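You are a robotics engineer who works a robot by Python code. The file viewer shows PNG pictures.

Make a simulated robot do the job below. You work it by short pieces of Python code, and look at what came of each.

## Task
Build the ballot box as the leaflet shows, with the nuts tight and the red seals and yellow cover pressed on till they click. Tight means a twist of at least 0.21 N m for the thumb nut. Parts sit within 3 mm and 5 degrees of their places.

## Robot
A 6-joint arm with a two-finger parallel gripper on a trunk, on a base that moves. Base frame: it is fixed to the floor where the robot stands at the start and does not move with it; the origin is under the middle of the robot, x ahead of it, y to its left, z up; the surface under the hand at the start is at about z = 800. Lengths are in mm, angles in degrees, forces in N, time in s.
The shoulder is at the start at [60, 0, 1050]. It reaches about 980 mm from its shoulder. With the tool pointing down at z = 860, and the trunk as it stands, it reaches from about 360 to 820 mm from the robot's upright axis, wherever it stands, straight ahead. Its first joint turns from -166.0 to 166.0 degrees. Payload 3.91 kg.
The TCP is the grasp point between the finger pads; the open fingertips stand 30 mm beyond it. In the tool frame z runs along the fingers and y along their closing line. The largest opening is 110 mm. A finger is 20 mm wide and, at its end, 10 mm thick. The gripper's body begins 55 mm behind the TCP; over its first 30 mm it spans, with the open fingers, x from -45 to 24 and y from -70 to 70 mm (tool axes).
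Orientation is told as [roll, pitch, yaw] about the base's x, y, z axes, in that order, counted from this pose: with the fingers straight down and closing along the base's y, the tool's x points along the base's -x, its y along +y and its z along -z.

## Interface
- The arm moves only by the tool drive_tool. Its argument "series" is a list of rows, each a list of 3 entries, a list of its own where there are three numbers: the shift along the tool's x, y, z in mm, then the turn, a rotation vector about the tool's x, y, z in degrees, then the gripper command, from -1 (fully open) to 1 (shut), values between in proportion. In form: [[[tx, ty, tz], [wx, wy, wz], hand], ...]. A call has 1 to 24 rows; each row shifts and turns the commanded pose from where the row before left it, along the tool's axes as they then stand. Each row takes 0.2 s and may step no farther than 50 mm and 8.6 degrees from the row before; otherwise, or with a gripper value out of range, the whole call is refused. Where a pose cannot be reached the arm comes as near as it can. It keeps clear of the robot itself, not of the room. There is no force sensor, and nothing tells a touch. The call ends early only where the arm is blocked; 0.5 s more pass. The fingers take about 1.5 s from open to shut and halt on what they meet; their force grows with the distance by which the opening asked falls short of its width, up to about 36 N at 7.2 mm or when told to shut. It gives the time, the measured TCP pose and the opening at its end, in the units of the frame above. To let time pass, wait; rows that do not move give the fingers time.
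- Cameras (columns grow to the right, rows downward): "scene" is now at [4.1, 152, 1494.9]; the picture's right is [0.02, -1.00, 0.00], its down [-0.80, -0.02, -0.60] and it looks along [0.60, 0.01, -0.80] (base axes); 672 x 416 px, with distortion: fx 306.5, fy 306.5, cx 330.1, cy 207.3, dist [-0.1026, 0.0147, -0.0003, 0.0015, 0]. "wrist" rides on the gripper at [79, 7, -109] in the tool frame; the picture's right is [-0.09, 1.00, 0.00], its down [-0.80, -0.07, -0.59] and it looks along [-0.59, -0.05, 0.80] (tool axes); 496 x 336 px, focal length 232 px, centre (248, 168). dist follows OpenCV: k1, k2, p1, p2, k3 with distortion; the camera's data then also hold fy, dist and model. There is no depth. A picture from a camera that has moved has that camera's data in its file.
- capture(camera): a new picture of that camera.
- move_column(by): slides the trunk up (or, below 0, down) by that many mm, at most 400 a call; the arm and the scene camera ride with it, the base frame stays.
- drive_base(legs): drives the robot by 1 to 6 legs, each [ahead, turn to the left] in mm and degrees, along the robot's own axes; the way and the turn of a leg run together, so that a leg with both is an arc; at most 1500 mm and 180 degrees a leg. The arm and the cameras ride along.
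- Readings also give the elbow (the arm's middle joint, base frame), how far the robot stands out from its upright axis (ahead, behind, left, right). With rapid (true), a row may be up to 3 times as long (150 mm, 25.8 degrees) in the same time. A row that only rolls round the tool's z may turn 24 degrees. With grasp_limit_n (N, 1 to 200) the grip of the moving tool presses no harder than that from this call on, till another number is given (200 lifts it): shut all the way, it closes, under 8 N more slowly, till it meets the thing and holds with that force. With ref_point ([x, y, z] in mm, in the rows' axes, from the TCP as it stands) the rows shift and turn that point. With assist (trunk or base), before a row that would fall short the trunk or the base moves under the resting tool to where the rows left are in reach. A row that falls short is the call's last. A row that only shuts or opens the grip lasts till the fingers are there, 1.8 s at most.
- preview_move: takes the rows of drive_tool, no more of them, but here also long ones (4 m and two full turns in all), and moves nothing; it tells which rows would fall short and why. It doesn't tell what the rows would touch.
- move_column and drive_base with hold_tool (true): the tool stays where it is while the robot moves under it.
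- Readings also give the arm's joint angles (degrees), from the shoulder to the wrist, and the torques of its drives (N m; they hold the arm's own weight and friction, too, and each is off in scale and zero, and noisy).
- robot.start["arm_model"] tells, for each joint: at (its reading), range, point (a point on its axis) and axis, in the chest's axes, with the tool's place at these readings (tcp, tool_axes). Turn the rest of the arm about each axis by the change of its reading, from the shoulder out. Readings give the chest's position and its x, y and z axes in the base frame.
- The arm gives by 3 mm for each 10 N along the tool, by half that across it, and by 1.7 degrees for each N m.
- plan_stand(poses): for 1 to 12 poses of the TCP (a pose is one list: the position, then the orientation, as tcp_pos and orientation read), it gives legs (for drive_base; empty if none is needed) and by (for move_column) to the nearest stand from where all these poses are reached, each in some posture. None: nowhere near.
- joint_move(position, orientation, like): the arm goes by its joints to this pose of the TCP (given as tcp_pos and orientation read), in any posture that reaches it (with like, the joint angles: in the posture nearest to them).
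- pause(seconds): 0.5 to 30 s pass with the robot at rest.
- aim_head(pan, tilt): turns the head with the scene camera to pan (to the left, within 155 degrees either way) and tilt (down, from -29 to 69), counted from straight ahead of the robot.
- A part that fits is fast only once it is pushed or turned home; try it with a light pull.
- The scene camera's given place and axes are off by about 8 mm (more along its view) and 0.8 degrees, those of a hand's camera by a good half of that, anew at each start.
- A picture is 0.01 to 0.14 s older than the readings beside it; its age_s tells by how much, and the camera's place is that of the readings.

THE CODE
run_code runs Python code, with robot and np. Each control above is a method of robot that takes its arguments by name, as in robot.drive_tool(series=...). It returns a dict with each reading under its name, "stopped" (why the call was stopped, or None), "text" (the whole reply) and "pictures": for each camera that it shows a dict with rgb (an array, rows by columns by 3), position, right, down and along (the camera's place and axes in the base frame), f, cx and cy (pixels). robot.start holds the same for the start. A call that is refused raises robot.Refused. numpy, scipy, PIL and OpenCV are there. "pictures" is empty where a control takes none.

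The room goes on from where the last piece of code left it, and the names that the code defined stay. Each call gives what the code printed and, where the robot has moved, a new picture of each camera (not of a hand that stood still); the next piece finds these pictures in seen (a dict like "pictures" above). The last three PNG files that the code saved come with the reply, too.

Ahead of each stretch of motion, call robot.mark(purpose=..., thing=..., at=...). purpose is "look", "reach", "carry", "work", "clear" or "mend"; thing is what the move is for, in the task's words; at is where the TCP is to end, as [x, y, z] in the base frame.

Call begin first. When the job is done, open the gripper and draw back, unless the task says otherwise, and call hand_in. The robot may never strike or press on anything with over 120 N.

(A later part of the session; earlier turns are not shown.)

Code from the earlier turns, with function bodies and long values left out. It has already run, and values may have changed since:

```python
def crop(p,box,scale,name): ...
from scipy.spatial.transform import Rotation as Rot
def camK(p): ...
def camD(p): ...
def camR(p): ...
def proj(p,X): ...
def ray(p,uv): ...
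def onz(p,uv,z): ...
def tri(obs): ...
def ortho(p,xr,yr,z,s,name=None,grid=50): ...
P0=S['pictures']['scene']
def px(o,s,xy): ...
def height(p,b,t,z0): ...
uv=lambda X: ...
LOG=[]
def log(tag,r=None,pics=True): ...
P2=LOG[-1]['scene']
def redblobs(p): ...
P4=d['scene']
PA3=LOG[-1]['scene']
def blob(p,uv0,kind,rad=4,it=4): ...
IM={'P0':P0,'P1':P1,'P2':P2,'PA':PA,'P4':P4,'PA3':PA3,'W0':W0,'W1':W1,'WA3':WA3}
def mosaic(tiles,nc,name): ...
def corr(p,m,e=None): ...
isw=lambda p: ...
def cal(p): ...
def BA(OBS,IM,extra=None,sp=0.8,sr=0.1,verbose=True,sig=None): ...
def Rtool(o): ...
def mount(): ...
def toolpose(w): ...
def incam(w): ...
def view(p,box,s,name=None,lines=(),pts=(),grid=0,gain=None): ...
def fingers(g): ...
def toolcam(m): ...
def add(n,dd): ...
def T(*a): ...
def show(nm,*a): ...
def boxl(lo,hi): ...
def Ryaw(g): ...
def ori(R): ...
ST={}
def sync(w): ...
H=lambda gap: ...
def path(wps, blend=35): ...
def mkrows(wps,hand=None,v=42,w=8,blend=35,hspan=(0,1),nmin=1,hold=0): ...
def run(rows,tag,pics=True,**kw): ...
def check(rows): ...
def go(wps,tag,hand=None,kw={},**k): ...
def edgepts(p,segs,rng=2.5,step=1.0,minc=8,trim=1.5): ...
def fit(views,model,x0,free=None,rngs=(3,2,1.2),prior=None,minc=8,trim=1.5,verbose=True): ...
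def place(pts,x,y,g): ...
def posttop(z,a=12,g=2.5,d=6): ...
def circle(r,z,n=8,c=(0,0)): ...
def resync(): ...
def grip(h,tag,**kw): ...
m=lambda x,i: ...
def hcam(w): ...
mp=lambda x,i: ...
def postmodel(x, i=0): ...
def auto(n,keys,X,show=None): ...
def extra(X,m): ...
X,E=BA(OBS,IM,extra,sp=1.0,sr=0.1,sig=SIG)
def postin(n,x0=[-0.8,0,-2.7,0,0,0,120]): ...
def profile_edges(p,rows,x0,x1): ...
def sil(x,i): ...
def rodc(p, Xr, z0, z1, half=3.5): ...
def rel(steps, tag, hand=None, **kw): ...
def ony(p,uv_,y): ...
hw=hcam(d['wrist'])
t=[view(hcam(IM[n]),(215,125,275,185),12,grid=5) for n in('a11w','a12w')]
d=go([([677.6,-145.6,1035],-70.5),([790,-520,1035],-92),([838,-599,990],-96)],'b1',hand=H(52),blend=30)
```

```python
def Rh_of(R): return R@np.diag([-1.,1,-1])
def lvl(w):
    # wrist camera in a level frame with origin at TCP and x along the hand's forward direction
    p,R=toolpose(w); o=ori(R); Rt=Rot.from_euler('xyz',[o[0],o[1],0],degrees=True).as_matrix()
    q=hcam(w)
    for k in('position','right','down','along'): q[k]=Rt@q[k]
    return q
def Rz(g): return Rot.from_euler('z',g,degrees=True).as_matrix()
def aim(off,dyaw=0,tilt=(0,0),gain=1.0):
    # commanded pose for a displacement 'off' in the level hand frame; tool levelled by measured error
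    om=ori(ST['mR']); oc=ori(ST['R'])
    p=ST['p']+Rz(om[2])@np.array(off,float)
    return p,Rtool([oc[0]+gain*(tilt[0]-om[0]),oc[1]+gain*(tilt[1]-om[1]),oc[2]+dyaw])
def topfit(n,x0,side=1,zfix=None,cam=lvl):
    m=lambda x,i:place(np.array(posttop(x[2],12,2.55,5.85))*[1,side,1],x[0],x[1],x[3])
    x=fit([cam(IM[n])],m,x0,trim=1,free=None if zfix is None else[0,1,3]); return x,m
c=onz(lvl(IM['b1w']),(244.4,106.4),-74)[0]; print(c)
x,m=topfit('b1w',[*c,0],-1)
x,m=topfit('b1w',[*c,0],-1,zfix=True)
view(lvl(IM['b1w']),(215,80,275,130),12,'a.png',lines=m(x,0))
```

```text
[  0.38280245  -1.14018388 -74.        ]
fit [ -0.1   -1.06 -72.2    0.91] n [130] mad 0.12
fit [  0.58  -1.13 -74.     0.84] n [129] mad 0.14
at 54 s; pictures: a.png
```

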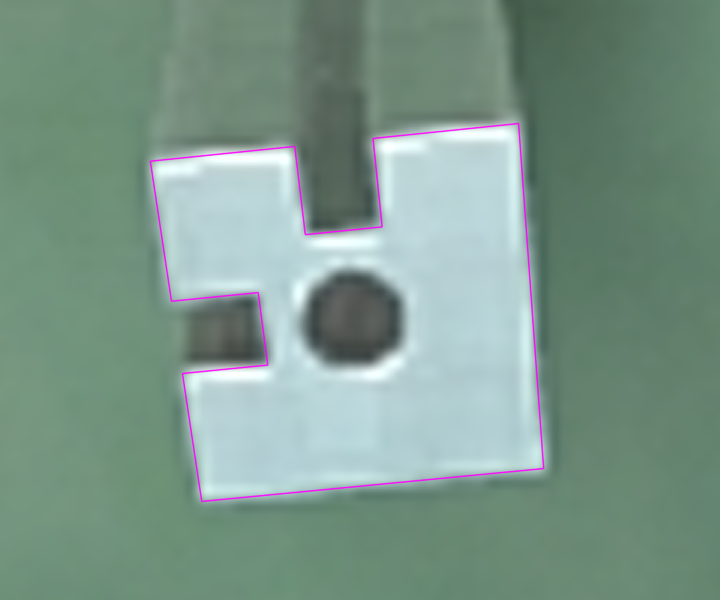

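```python
d=go([aim([0.4,-1.1,-70.5],0.85)],'b2',hand=H(36),v=30)
x,m=topfit('b2w',[0,0,-3,0],-1)
if abs(x[1])<1.5 and abs(x[0])<3:
    d=grip(1,'b3')
    SIDE=-1
    _pm=postmodel
    def postmodel(x,i=0):
        a=12;g=2.55;dd=5.85;Hh=x[6]
        segs=posttop(0,a,g,dd)+[[(-a,-a,-36),(-a,-a,-Hh)],[(-a,a,-36),(-a,a,-Hh)],[(-a,-a,-Hh),(-a,-g,-Hh)],[(-a,g,-Hh),(-a,a,-Hh)],[(-a,g,0),(-a,g,-Hh)],[(-a,-g,0),(-a,-g,-Hh)]]
        R=Rot.from_euler('xyz',[x[5],x[4],x[3]],degrees=True).as_matrix()
        return (np.array(segs,float)*[1,SIDE,1])@R.T+x[:3]
    xq,b=postin('b3w',[x[0],0,x[2],0,0,0,120])
```

```text
b2 t 55.2 tcp [ 837.08 -599.55  919.05] [  0.05   0.26 -95.2 ] err [ 0.22 -0.28 -0.45] [ 0.49  0.47 -0.05] read [837.3, -600.3, 919.2] gap 35.9
   q [42.3, 55.2, 0.0, 59.9, 0.2, 64.8, 68.7] tau [1.24, -26.78, 0.09, -7.27, -0.11, 0.01, -0.03] chestz 1049.9
fit [-1.23 -0.74 -2.25  0.14] n [180] mad 0.17
b3 t 56.0 tcp [ 836.8  -599.87  919.47] [  0.01   0.25 -95.21] err [-0.06 -0.59 -0.03] [ 0.46  0.46 -0.06] read [837.0, -600.6, 919.6] gap 23.9
   q [42.3, 55.2, 0.0, 59.8, 0.2, 64.9, 68.7] tau [0.07, -27.06, 0.1, -7.82, 0.01, 0.07, -0.01] chestz 1049.9
fit [ -0.84  -0.04  -2.53  -0.06  -0.19  -0.16 120.  ] n [378] mad 0.16
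  bottom [  -0.43   -0.38 -122.53]
at 56 s; pictures: scene, wrist
```

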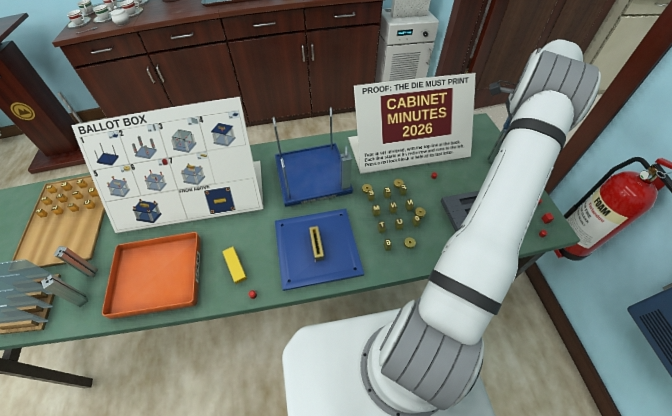

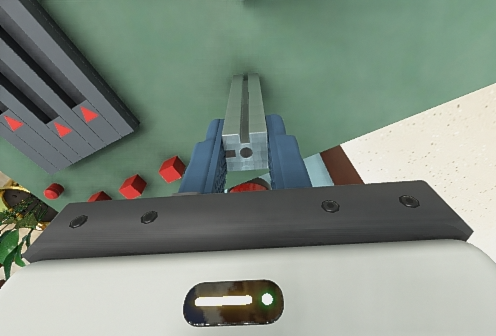

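```python
robot.mark(purpose='carry',thing='corner post',at=[827.8,-90.4,935])
d=go([([835,-597,1060],-95),([785,-400,1150],-85),([827.8,-90.9,1149],Rtool([-0.1,0.1,-70.5]))],'b4',blend=80)
xq,b=postin('b4w',xq)
hw=hcam(d['wrist'])
a=view(hw,(222,40,272,90),16,grid=5,lines=postmodel(xq))
c=view(cal(d['scene']),(305,70,355,120),16,grid=5); mosaic([a,c],2,'a.png')
view(hw,(0,0,496,200),3,'b.png')
```

```text
b4 t 60.0 tcp [ 827.96  -89.96 1149.02] [  0.18  -0.09 -70.74] err [0.16 0.94 0.02] [ 0.28 -0.19 -0.24] read [828.3, -90.7, 1150.2] gap 23.9
   q [-1.9, 38.2, 0.0, 55.6, -0.1, 86.0, 88.4] tau [0.68, -24.8, -0.46, -8.04, 0.04, -0.02, -0.07] chestz 1049.9
fit [ -0.18  -0.21  -6.21  -0.2    0.17  -0.02 120.  ] n [334] mad 0.2
  bottom [  -0.53   -0.24 -126.21]
at 60 s; pictures: scene, wrist, a.png, b.png
```

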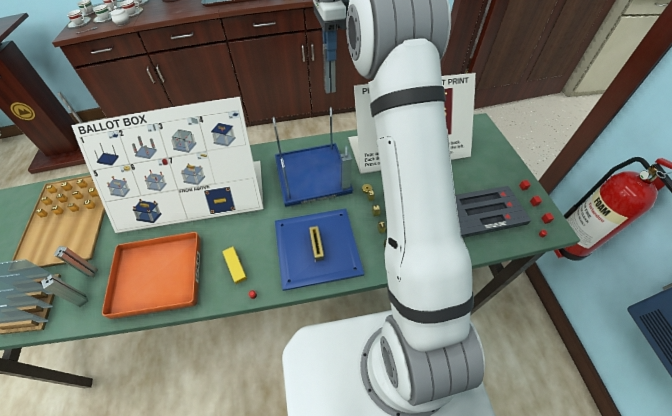

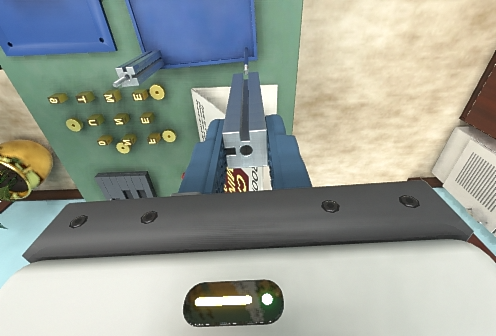

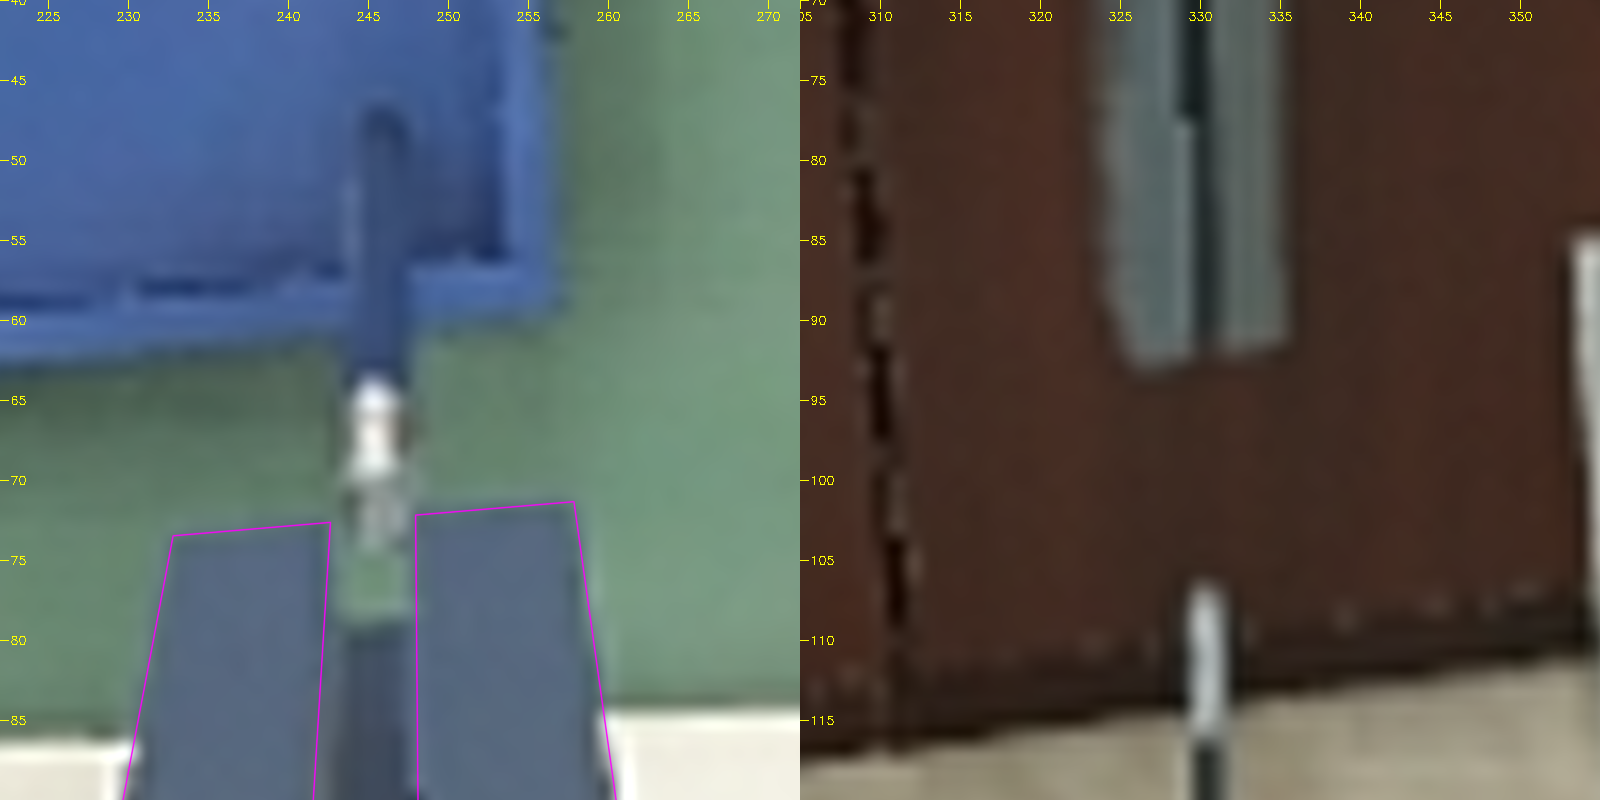

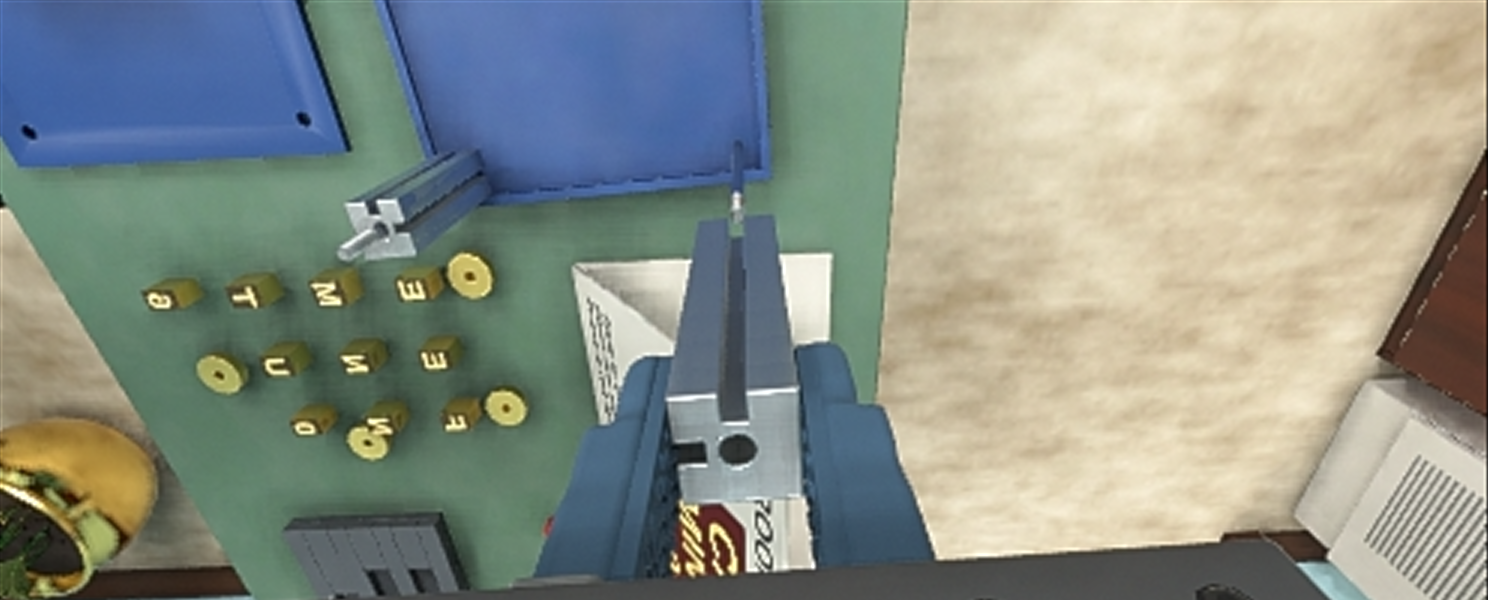

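```python
t=[view(hcam(IM[n]),(210,120,280,180),11,grid=5,lines=postmodel(xq) if n=='b4w' else ()) for n in('b3w','b4w')]; mosaic(t,2,'a.png')
xq,b=postin('b4w',[-0.8,0,-4.5,0,0,0,120])
lw=lvl(IM['b4w']); zt=ST['m'][2]
def rodline(p,c,z0,z1,half=5):
    return rodc(p,np.array([c[0],c[1],0]),z0,z1,half)
print(onz(hw,(245.6,71.6),967.9-1149.5),onz(hw,(245.5,65.8),940.1-1149.5),onz(hw,(245.8,48.6),812.4-1149.5))
print('lateral',rodline(hw,(0,0),-320,-215),rodline(hw,(0,0),-205,-185))
s=cal(IM['b4s']); pc=np.array([828,-90.3,1149.5]); Rh=Rz(-70.7)
def sil(x,i):
    c=lambda a,b_,z:(pc+Rh@np.array([a+x[0],b_,z]))
    return [[c(-12,12,-80),c(-12,12,b[2])],[c(12,-12,-80),c(12,-12,b[2])]]
xs=fit([s],sil,[-1],trim=.5,rngs=(2,1.5))
o=rodc(s,X['eFR'],944,964)[1]
print('scene: rod - post in hand x',(Rh.T@((X['eFR']+o)-(pc+Rh@[xs[0],0,0])))[:2])
```

```text
fit [ -0.18  -0.21  -6.21  -0.2    0.17  -0.02 120.  ] n [334] mad 0.2
  bottom [  -0.53   -0.24 -126.21]
[[   0.18215294   -1.40808143 -181.6       ]] [[  -0.10675957   -1.69210948 -209.4       ]] [[   0.37333591   -2.09839684 -337.1       ]]
lateral (np.float64(0.08664946841365904), array([-0.01, -0.14, -0.  ])) (np.float64(1.4697848223094676), array([-0.17, -1.84, -0.01]))
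fit [-1.39] n [31] mad 0.18
scene: rod - post in hand x [ 0.87209131 -0.08465815]
at 60 s; pictures: a.png
```

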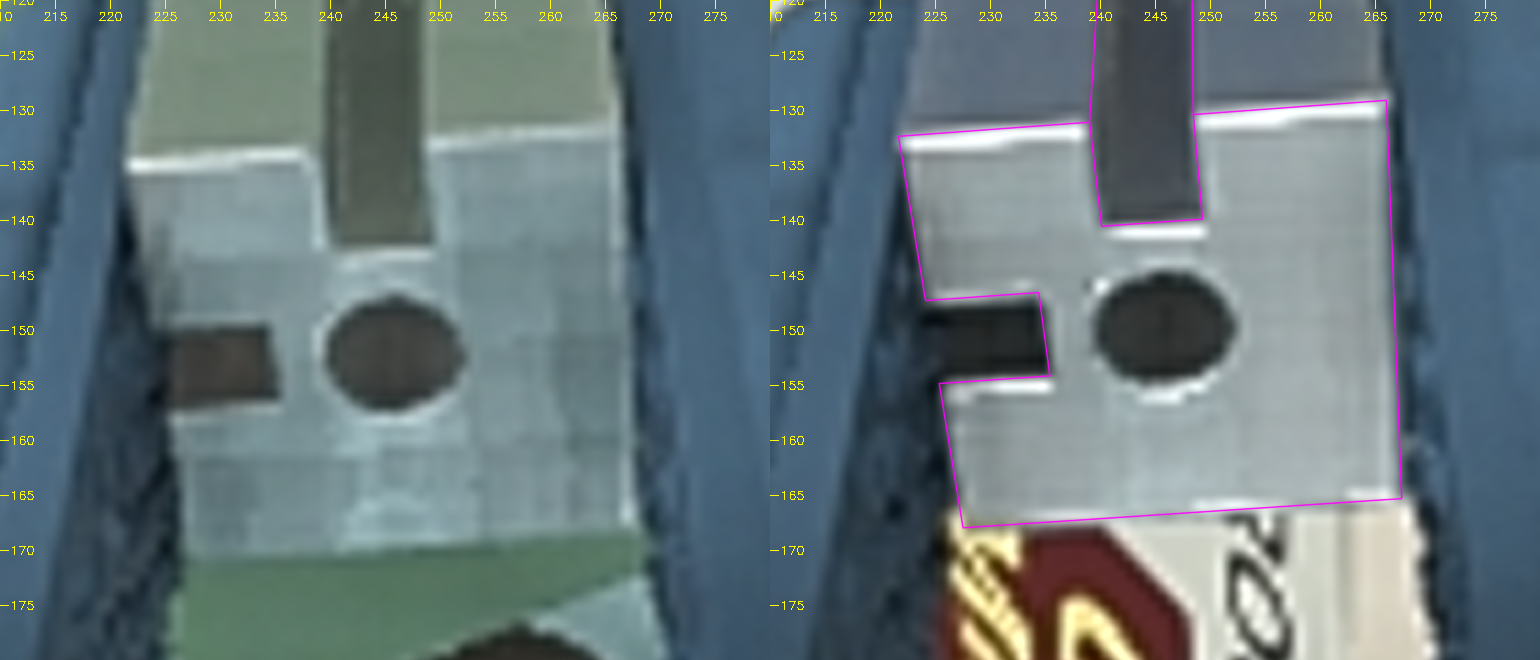

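```python
def line_rows(p1,R1,fr,lead=None,hand=None):
    # straight move in fractions fr (sum normalised); lateral part and turn are done by fraction 'lead'
    fr=np.array(fr,float); c=np.cumsum(fr)/fr.sum(); p0,R0=ST['p'].copy(),ST['R'].copy()
    rv=Rot.from_matrix(R1@R0.T).as_rotvec(); rows=[];p,R=p0,R0; h=ST['h'] if hand is None else hand
    for a in c:
        l=a if lead is None else min(1,a/lead)
        q=p0+(p1-p0)*np.array([l,l,a]); Rn=Rot.from_rotvec(rv*l).as_matrix()@R0
        rows.append([(R.T@(q-p)).round(3).tolist(),np.degrees(Rot.from_matrix(R.T@Rn).as_rotvec()).round(4).tolist(),float(ST['h']+(h-ST['h'])*a)]); p,R=q,Rn
    return rows
def down(off,fr,tag,lead=None,dyaw=0,tilt=(0,0),gain=0,hand=None,**kw):
    p1,R1=aim(off,dyaw,tilt,gain); return run(line_rows(p1,R1,fr,lead,hand),tag,**kw)
d=down([0.8,-0.7,-60],[10,17,14,8,4.5,2.5,2,2],'b5',lead=.6,dyaw=0.3,tilt=(0,-0.09),gain=1)
xq,b=postin('b5w',xq)
hw=hcam(d['wrist'])
print(onz(hw,(245.8,55.5),812.4-ST['m'][2]))
a=view(hw,(222,40,272,90),16,grid=5,lines=postmodel(xq))
c=view(cal(d['scene']),(305,85,355,135),16,grid=5); mosaic([a,c],2,'a.png')
```

```text
b5 t 61.8 tcp [ 825.59  -91.93 1094.37] [  0.26   0.01 -70.19] err [-1.81 -0.04  5.37] [ 0.54 -0.09  0.01] read [826.6, -90.9, 1094.5] gap 23.9
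   q [-1.8, 38.2, 0.0, 64.2, -0.1, 77.2, 87.8] tau [0.2, -18.65, 0.14, -5.16, -0.17, -0.09, 0.0] chestz 1050.6
fit [ -0.03  -0.23  -6.57  -0.39   0.24  -0.03 120.  ] n [332] mad 0.17
  bottom [  -0.54   -0.29 -126.57]
[[   1.15809802   -1.84622289 -281.96898475]]
at 62 s; pictures: scene, wrist, a.png
```

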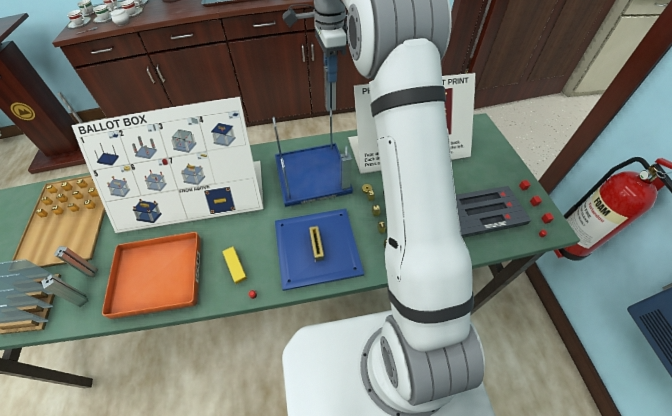

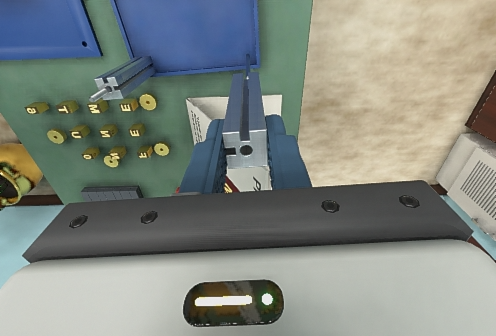

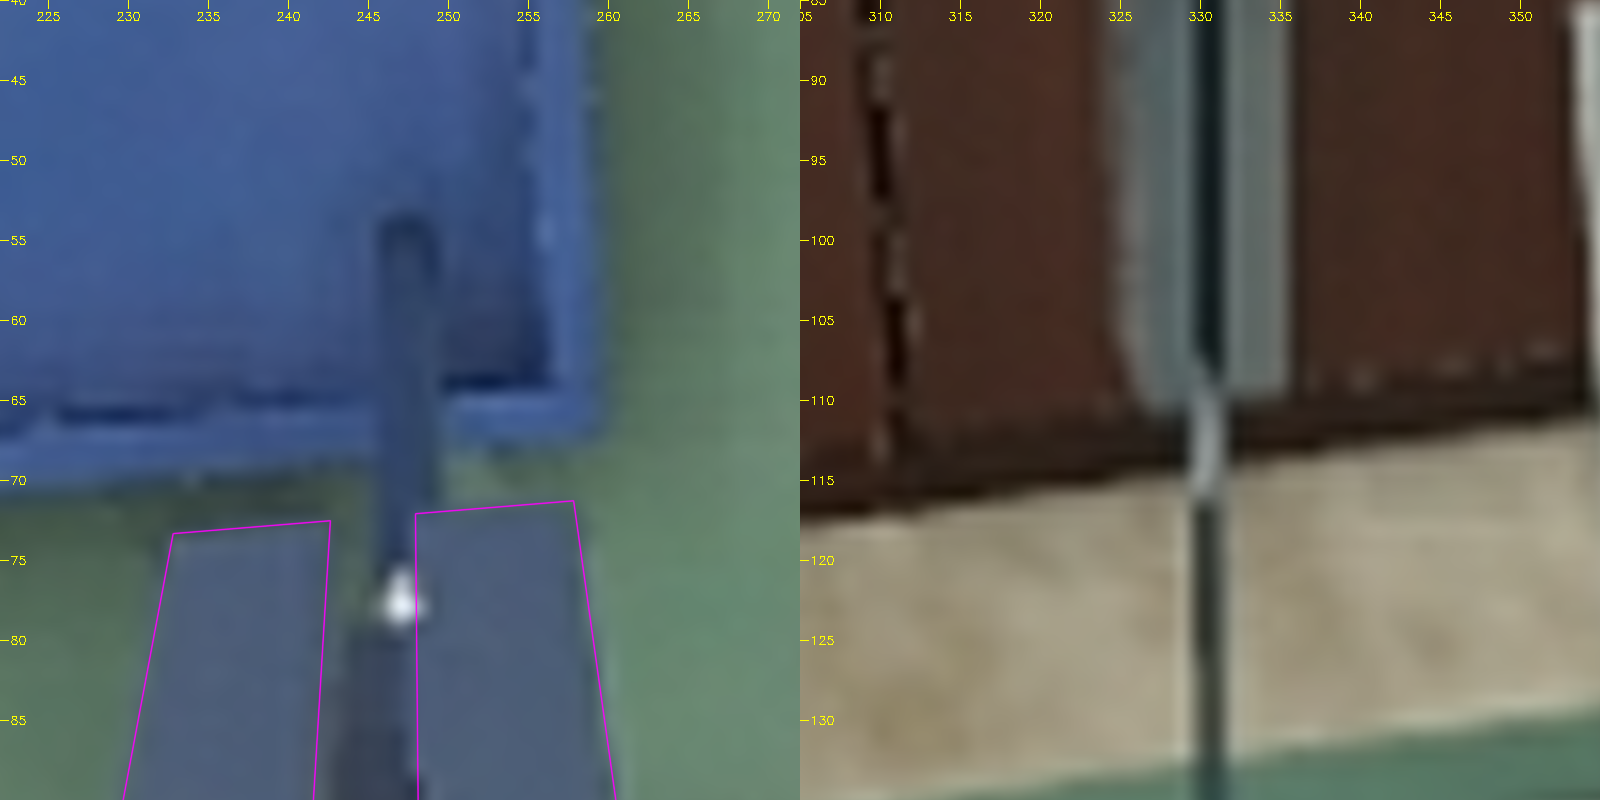

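```python
print(onz(hw,(247.1,78.3),940.1-1094.4),onz(hw,(247.6,55.4),812.4-1094.4))
pc=np.array([826.3,-91.3,1094.4]); s=cal(IM['b5s'])
xs=fit([s],sil,[-1],trim=.5,rngs=(2,1.5)); print('scene: rod - post',(Rh.T@((X['eFR']+o)-(pc+Rh@[xs[0],0,0])))[:2])
robot.mark(purpose='mend',thing='corner post',at=[827.8,-90.4,1088])
d=rel([(0,0,4),(0,.5,2),(0,.45,0),(0,0,-2),(0,0,-2),(0,0,-2)],'b6')
hw=hcam(d['wrist'])
a=view(hw,(222,40,272,90),16,grid=5,lines=postmodel(xq))
c=view(cal(d['scene']),(305,85,355,135),16,grid=5); mosaic([a,c],2,'a.png')
```

```text
[[   0.60030603    0.36752275 -154.3       ]] [[   1.25611473    0.91020305 -282.        ]]
fit [-1.69] n [28] mad 0.05
scene: rod - post [0.79144412 1.85031786]
b6 t 63.5 tcp [ 826.77  -91.14 1089.78] [  0.14  -0.06 -70.22] err [-1.53  0.42  0.78] [ 0.42 -0.16 -0.02] read [827.0, -91.8, 1089.8] gap 23.9
   q [-1.8, 38.5, 0.0, 64.2, -0.2, 77.1, 87.9] tau [-0.35, -24.79, 0.11, -8.43, -0.02, 0.09, -0.03] chestz 1049.7
at 63 s; pictures: scene, wrist, a.png
```

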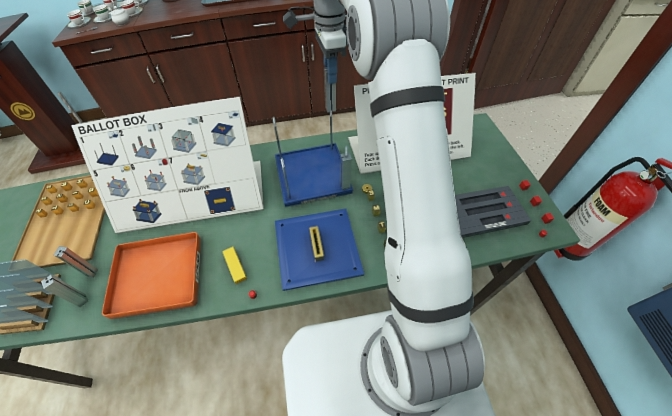

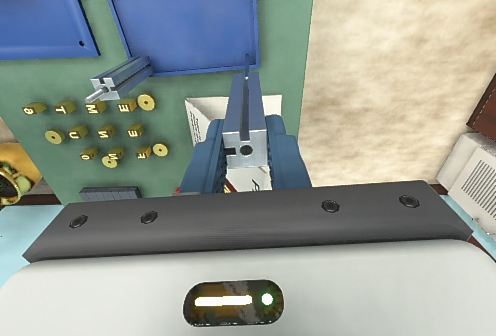

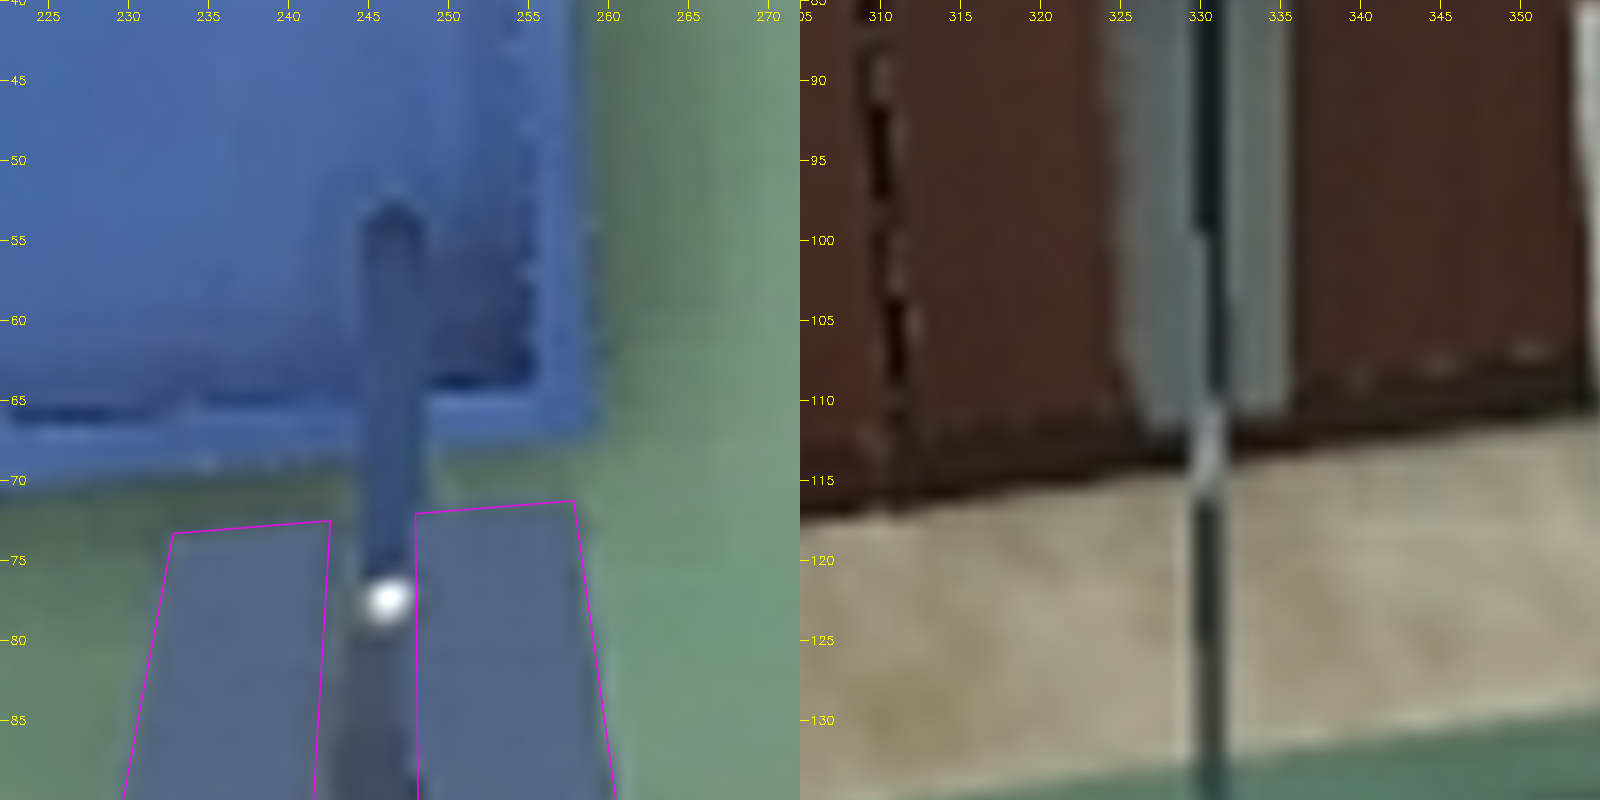

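```python
def gravity(q,m=0.0):
    q2,q4=np.radians(q[1]),np.radians(q[3]); rr=0.402*np.sin(q2+.0)+0.37*np.sin(q2+q4)
    return np.array([-(22.5*np.sin(q2)+10.9*np.sin(q2+q4))-m*rr,-8.3*np.sin(q2+q4)-m*.37*np.sin(q2+q4)]),rr
def fz(d,m=0.0):
    q=d['r']['joint angles'];t=d['r']['joint torques']; g,rr=gravity(q,m); return (t[1]-g[0])/rr
for dd in LOG:
    if dd['tag'] in('a1','a2','a4','a5','a9','a11','a12','b0','b1','b2','b4','b5','b6'): print(dd['tag'],round(fz(dd),1),end='; ')
print()
robot.mark(purpose='carry',thing='corner post',at=[827.8,-90.4,938])
d=down([0,0,-31],[3,5,5,5,5,5,3],'b7'); print('Fz',fz(d))
if not d['r']['stopped'] and fz(d)<3:
    d=down([0,0,-55],[4,7,8,8,8,8,8,4],'b8'); print('Fz',fz(d))
hw=hcam(d['wrist'])
view(hw,(215,45,285,95),16,'a.png',grid=5,lines=postmodel(xq))
```

```text
a1 0.9; a2 0.0; a4 -0.0; a5 -0.4; a9 -1.4; a11 -2.2; a12 6.0; b0 -1.8; b1 1.6; b2 2.4; b4 -0.0; b5 9.7; b6 -0.2; 
b7 t 65.4 tcp [ 827.59  -92.18 1058.05] [  0.12  -0.1  -70.06] err [-0.71 -0.61  0.05] [ 0.4  -0.2   0.14] read [828.5, -91.1, 1058.8] gap 23.9
   q [-1.7, 39.4, 0.0, 67.6, -0.1, 72.9, 87.8] tau [0.23, -25.06, 0.14, -8.14, -0.04, 0.02, -0.02] chestz 1049.7
Fz -0.5826680800259837
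b8 t 67.4 tcp [ 827.61  -91.07 1003.76] [  0.1   -0.33 -70.27] err [-0.69  0.5   0.77] [ 0.38 -0.43 -0.07] read [828.2, -91.5, 1004.5] gap 23.9
   q [-1.9, 41.8, 0.0, 71.9, -0.4, 66.1, 88.1] tau [-2.3, -24.88, 0.24, -7.49, 0.51, 0.02, 0.0] chestz 1049.7
Fz 0.1610288636881916
at 67 s; pictures: scene, wrist, a.png
```

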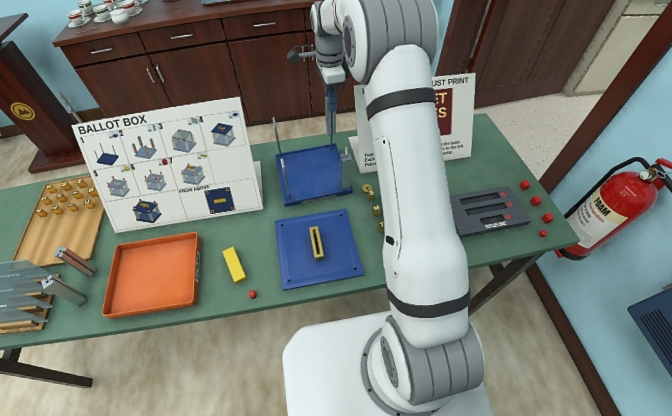

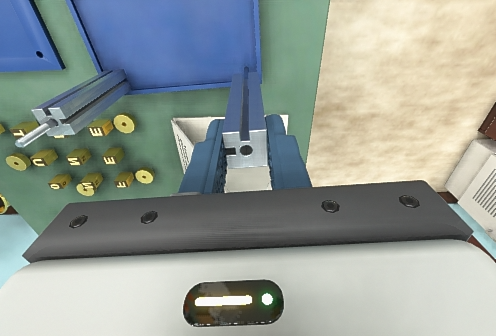

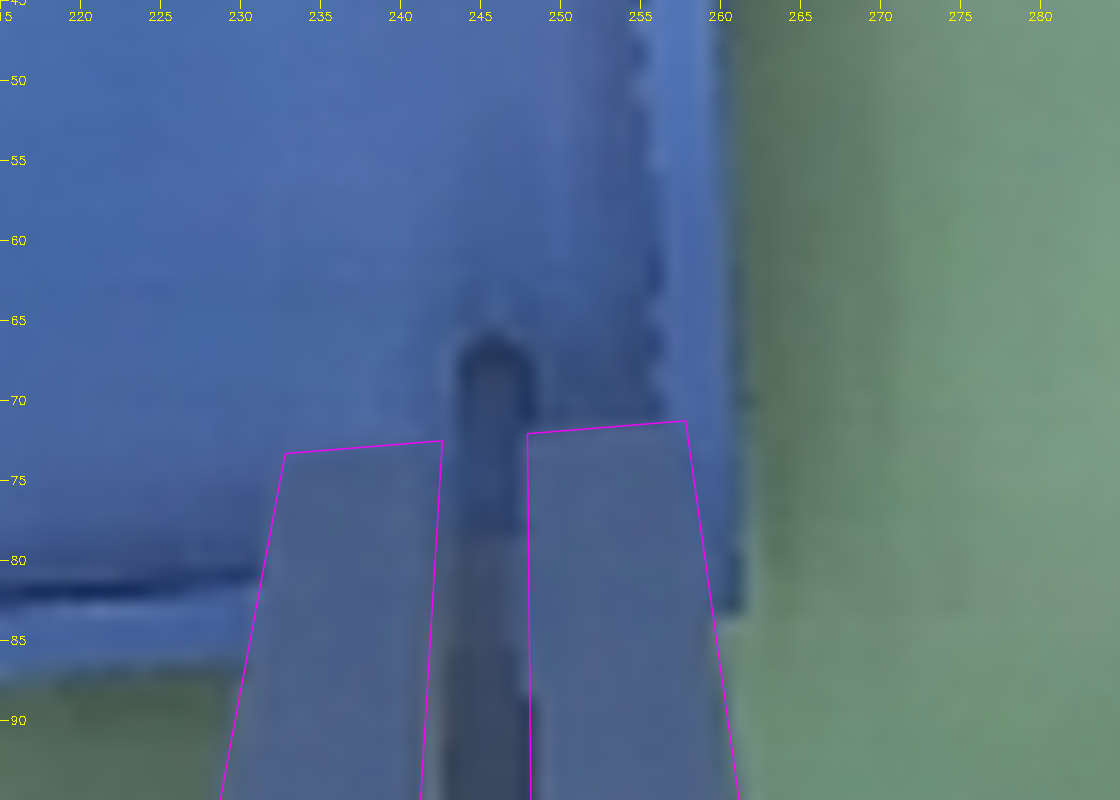

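```python
d=down([1.0,0,-56],[4,7,8,8,8,8,8,5],'b9',lead=.3,dyaw=-.2); print('Fz',fz(d))
if not d['r']['stopped'] and fz(d)<3:
    d=down([0,0,-11],[4,3.5,2,1.5],'b10'); print('Fz',fz(d))
hw=hcam(d['wrist'])
view(hw,(200,55,310,200),7,'a.png',grid=5)
```

```text
b9 t 69.4 tcp [828.3  -92.39 947.  ] [  0.07  -0.06 -70.18] err [-0.33  0.12  0.01] [ 0.35 -0.16  0.22] read [829.8, -92.4, 947.4] gap 23.9
   q [-1.7, 45.2, 0.0, 75.0, -0.1, 59.7, 87.7] tau [0.31, -25.0, 0.34, -8.14, -0.14, -0.08, 0.04] chestz 1049.7
Fz 0.6378815584167583
b10 t 70.4 tcp [828.16 -91.49 938.92] [  0.09  -0.01 -70.21] err [-0.48  1.02  2.93] [ 0.37 -0.11  0.19] read [828.5, -92.6, 938.9] gap 23.9
   q [-1.7, 45.7, 0.0, 75.5, -0.1, 58.6, 87.7] tau [-0.37, -22.1, 0.11, -5.16, -0.14, 0.14, 0.03] chestz 1049.8
Fz 5.505782984844452
at 70 s; pictures: scene, wrist, a.png
```

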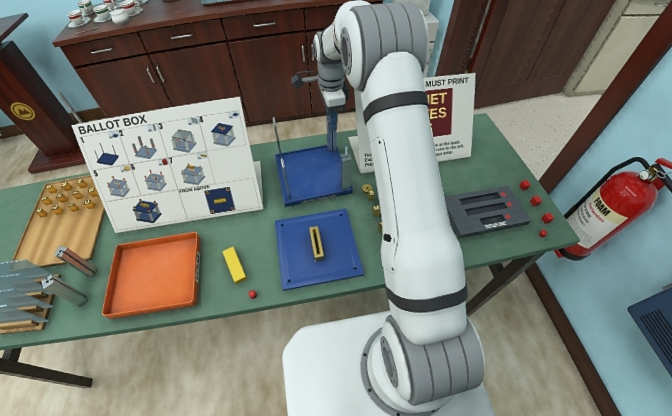

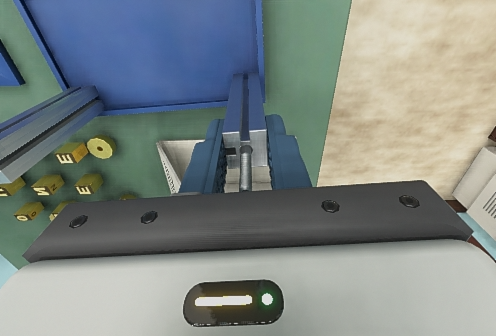

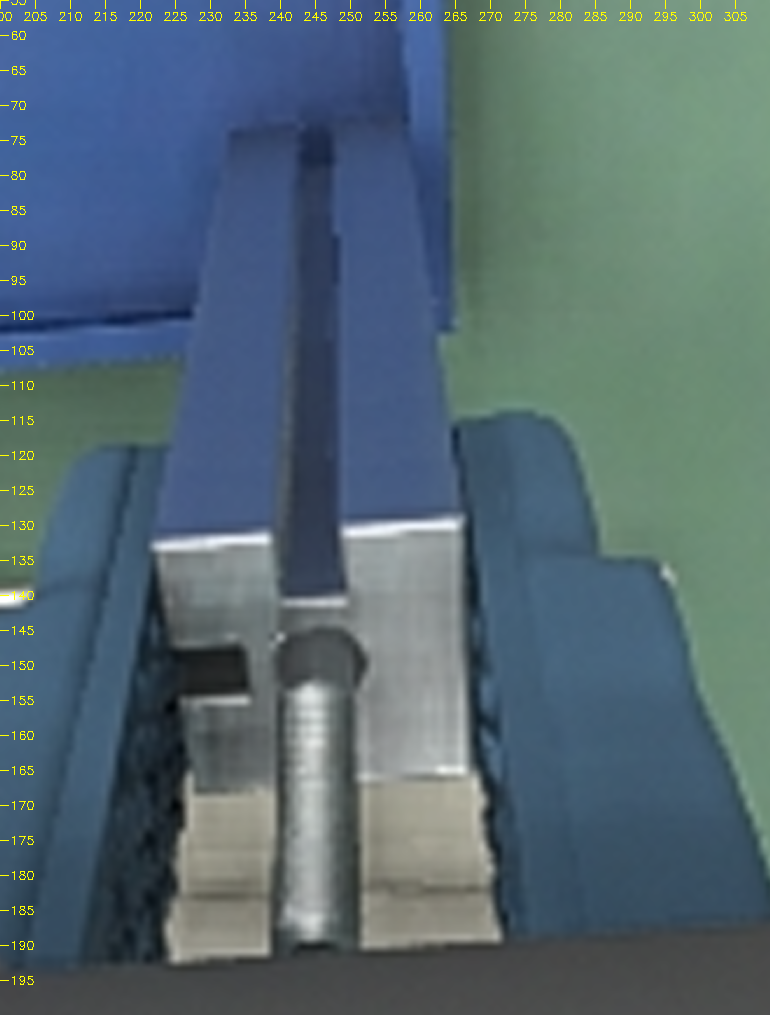

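```python
robot.mark(purpose='clear',thing='corner post',at=[600,-130,1130])
d=grip(H(44),'c0')
d=go([([828.6,-92.5,1060],-70.4),([600,-130,1130],-20)],'c1',hand=H(52),blend=50)
t=[view(P0,(170,232,220,307),9,grid=10),view(P2,(132,75,197,150),9,grid=10)[:,:450],view(P4,(392,100,442,175),9,grid=10)]
mosaic(t,3,'a.png')
view(P0,(70,248,180,345),11,'b.png',grid=10)
view(P4,(365,55,445,135),13,'c.png',grid=10)
print([uv(x) for x in onz(cal(PA3),[(100,335.5),(250,311.5),(420,279)],797)])
```

```text
c0 t 71.4 tcp [829.48 -92.21 935.66] [  0.09   0.03 -70.48] err [ 0.85  0.31 -0.33] [ 0.37 -0.07 -0.08] read [829.6, -93.4, 936.6] gap 43.9
   q [-1.7, 45.8, 0.0, 75.7, -0.1, 58.4, 88.0] tau [0.03, -24.5, -0.29, -7.26, -0.01, 0.09, 0.0] chestz 1049.7
c1 t 74.0 tcp [ 598.67 -129.56 1129.29] [  0.36  -0.16 -20.15] err [-1.33  0.44 -0.71] [ 0.36 -0.16 -0.15] read [600.7, -129.8, 1129.6] gap 52.1
   q [-6.1, 3.8, 0.0, 109.6, 0.1, 66.1, 42.0] tau [0.0, -11.43, -0.01, -7.64, -0.11, 0.01, -0.02] chestz 1049.7
[(304, 311), (305, -45), (305, -449)]
at 74 s; pictures: scene, wrist, a.png, b.png, c.png
```

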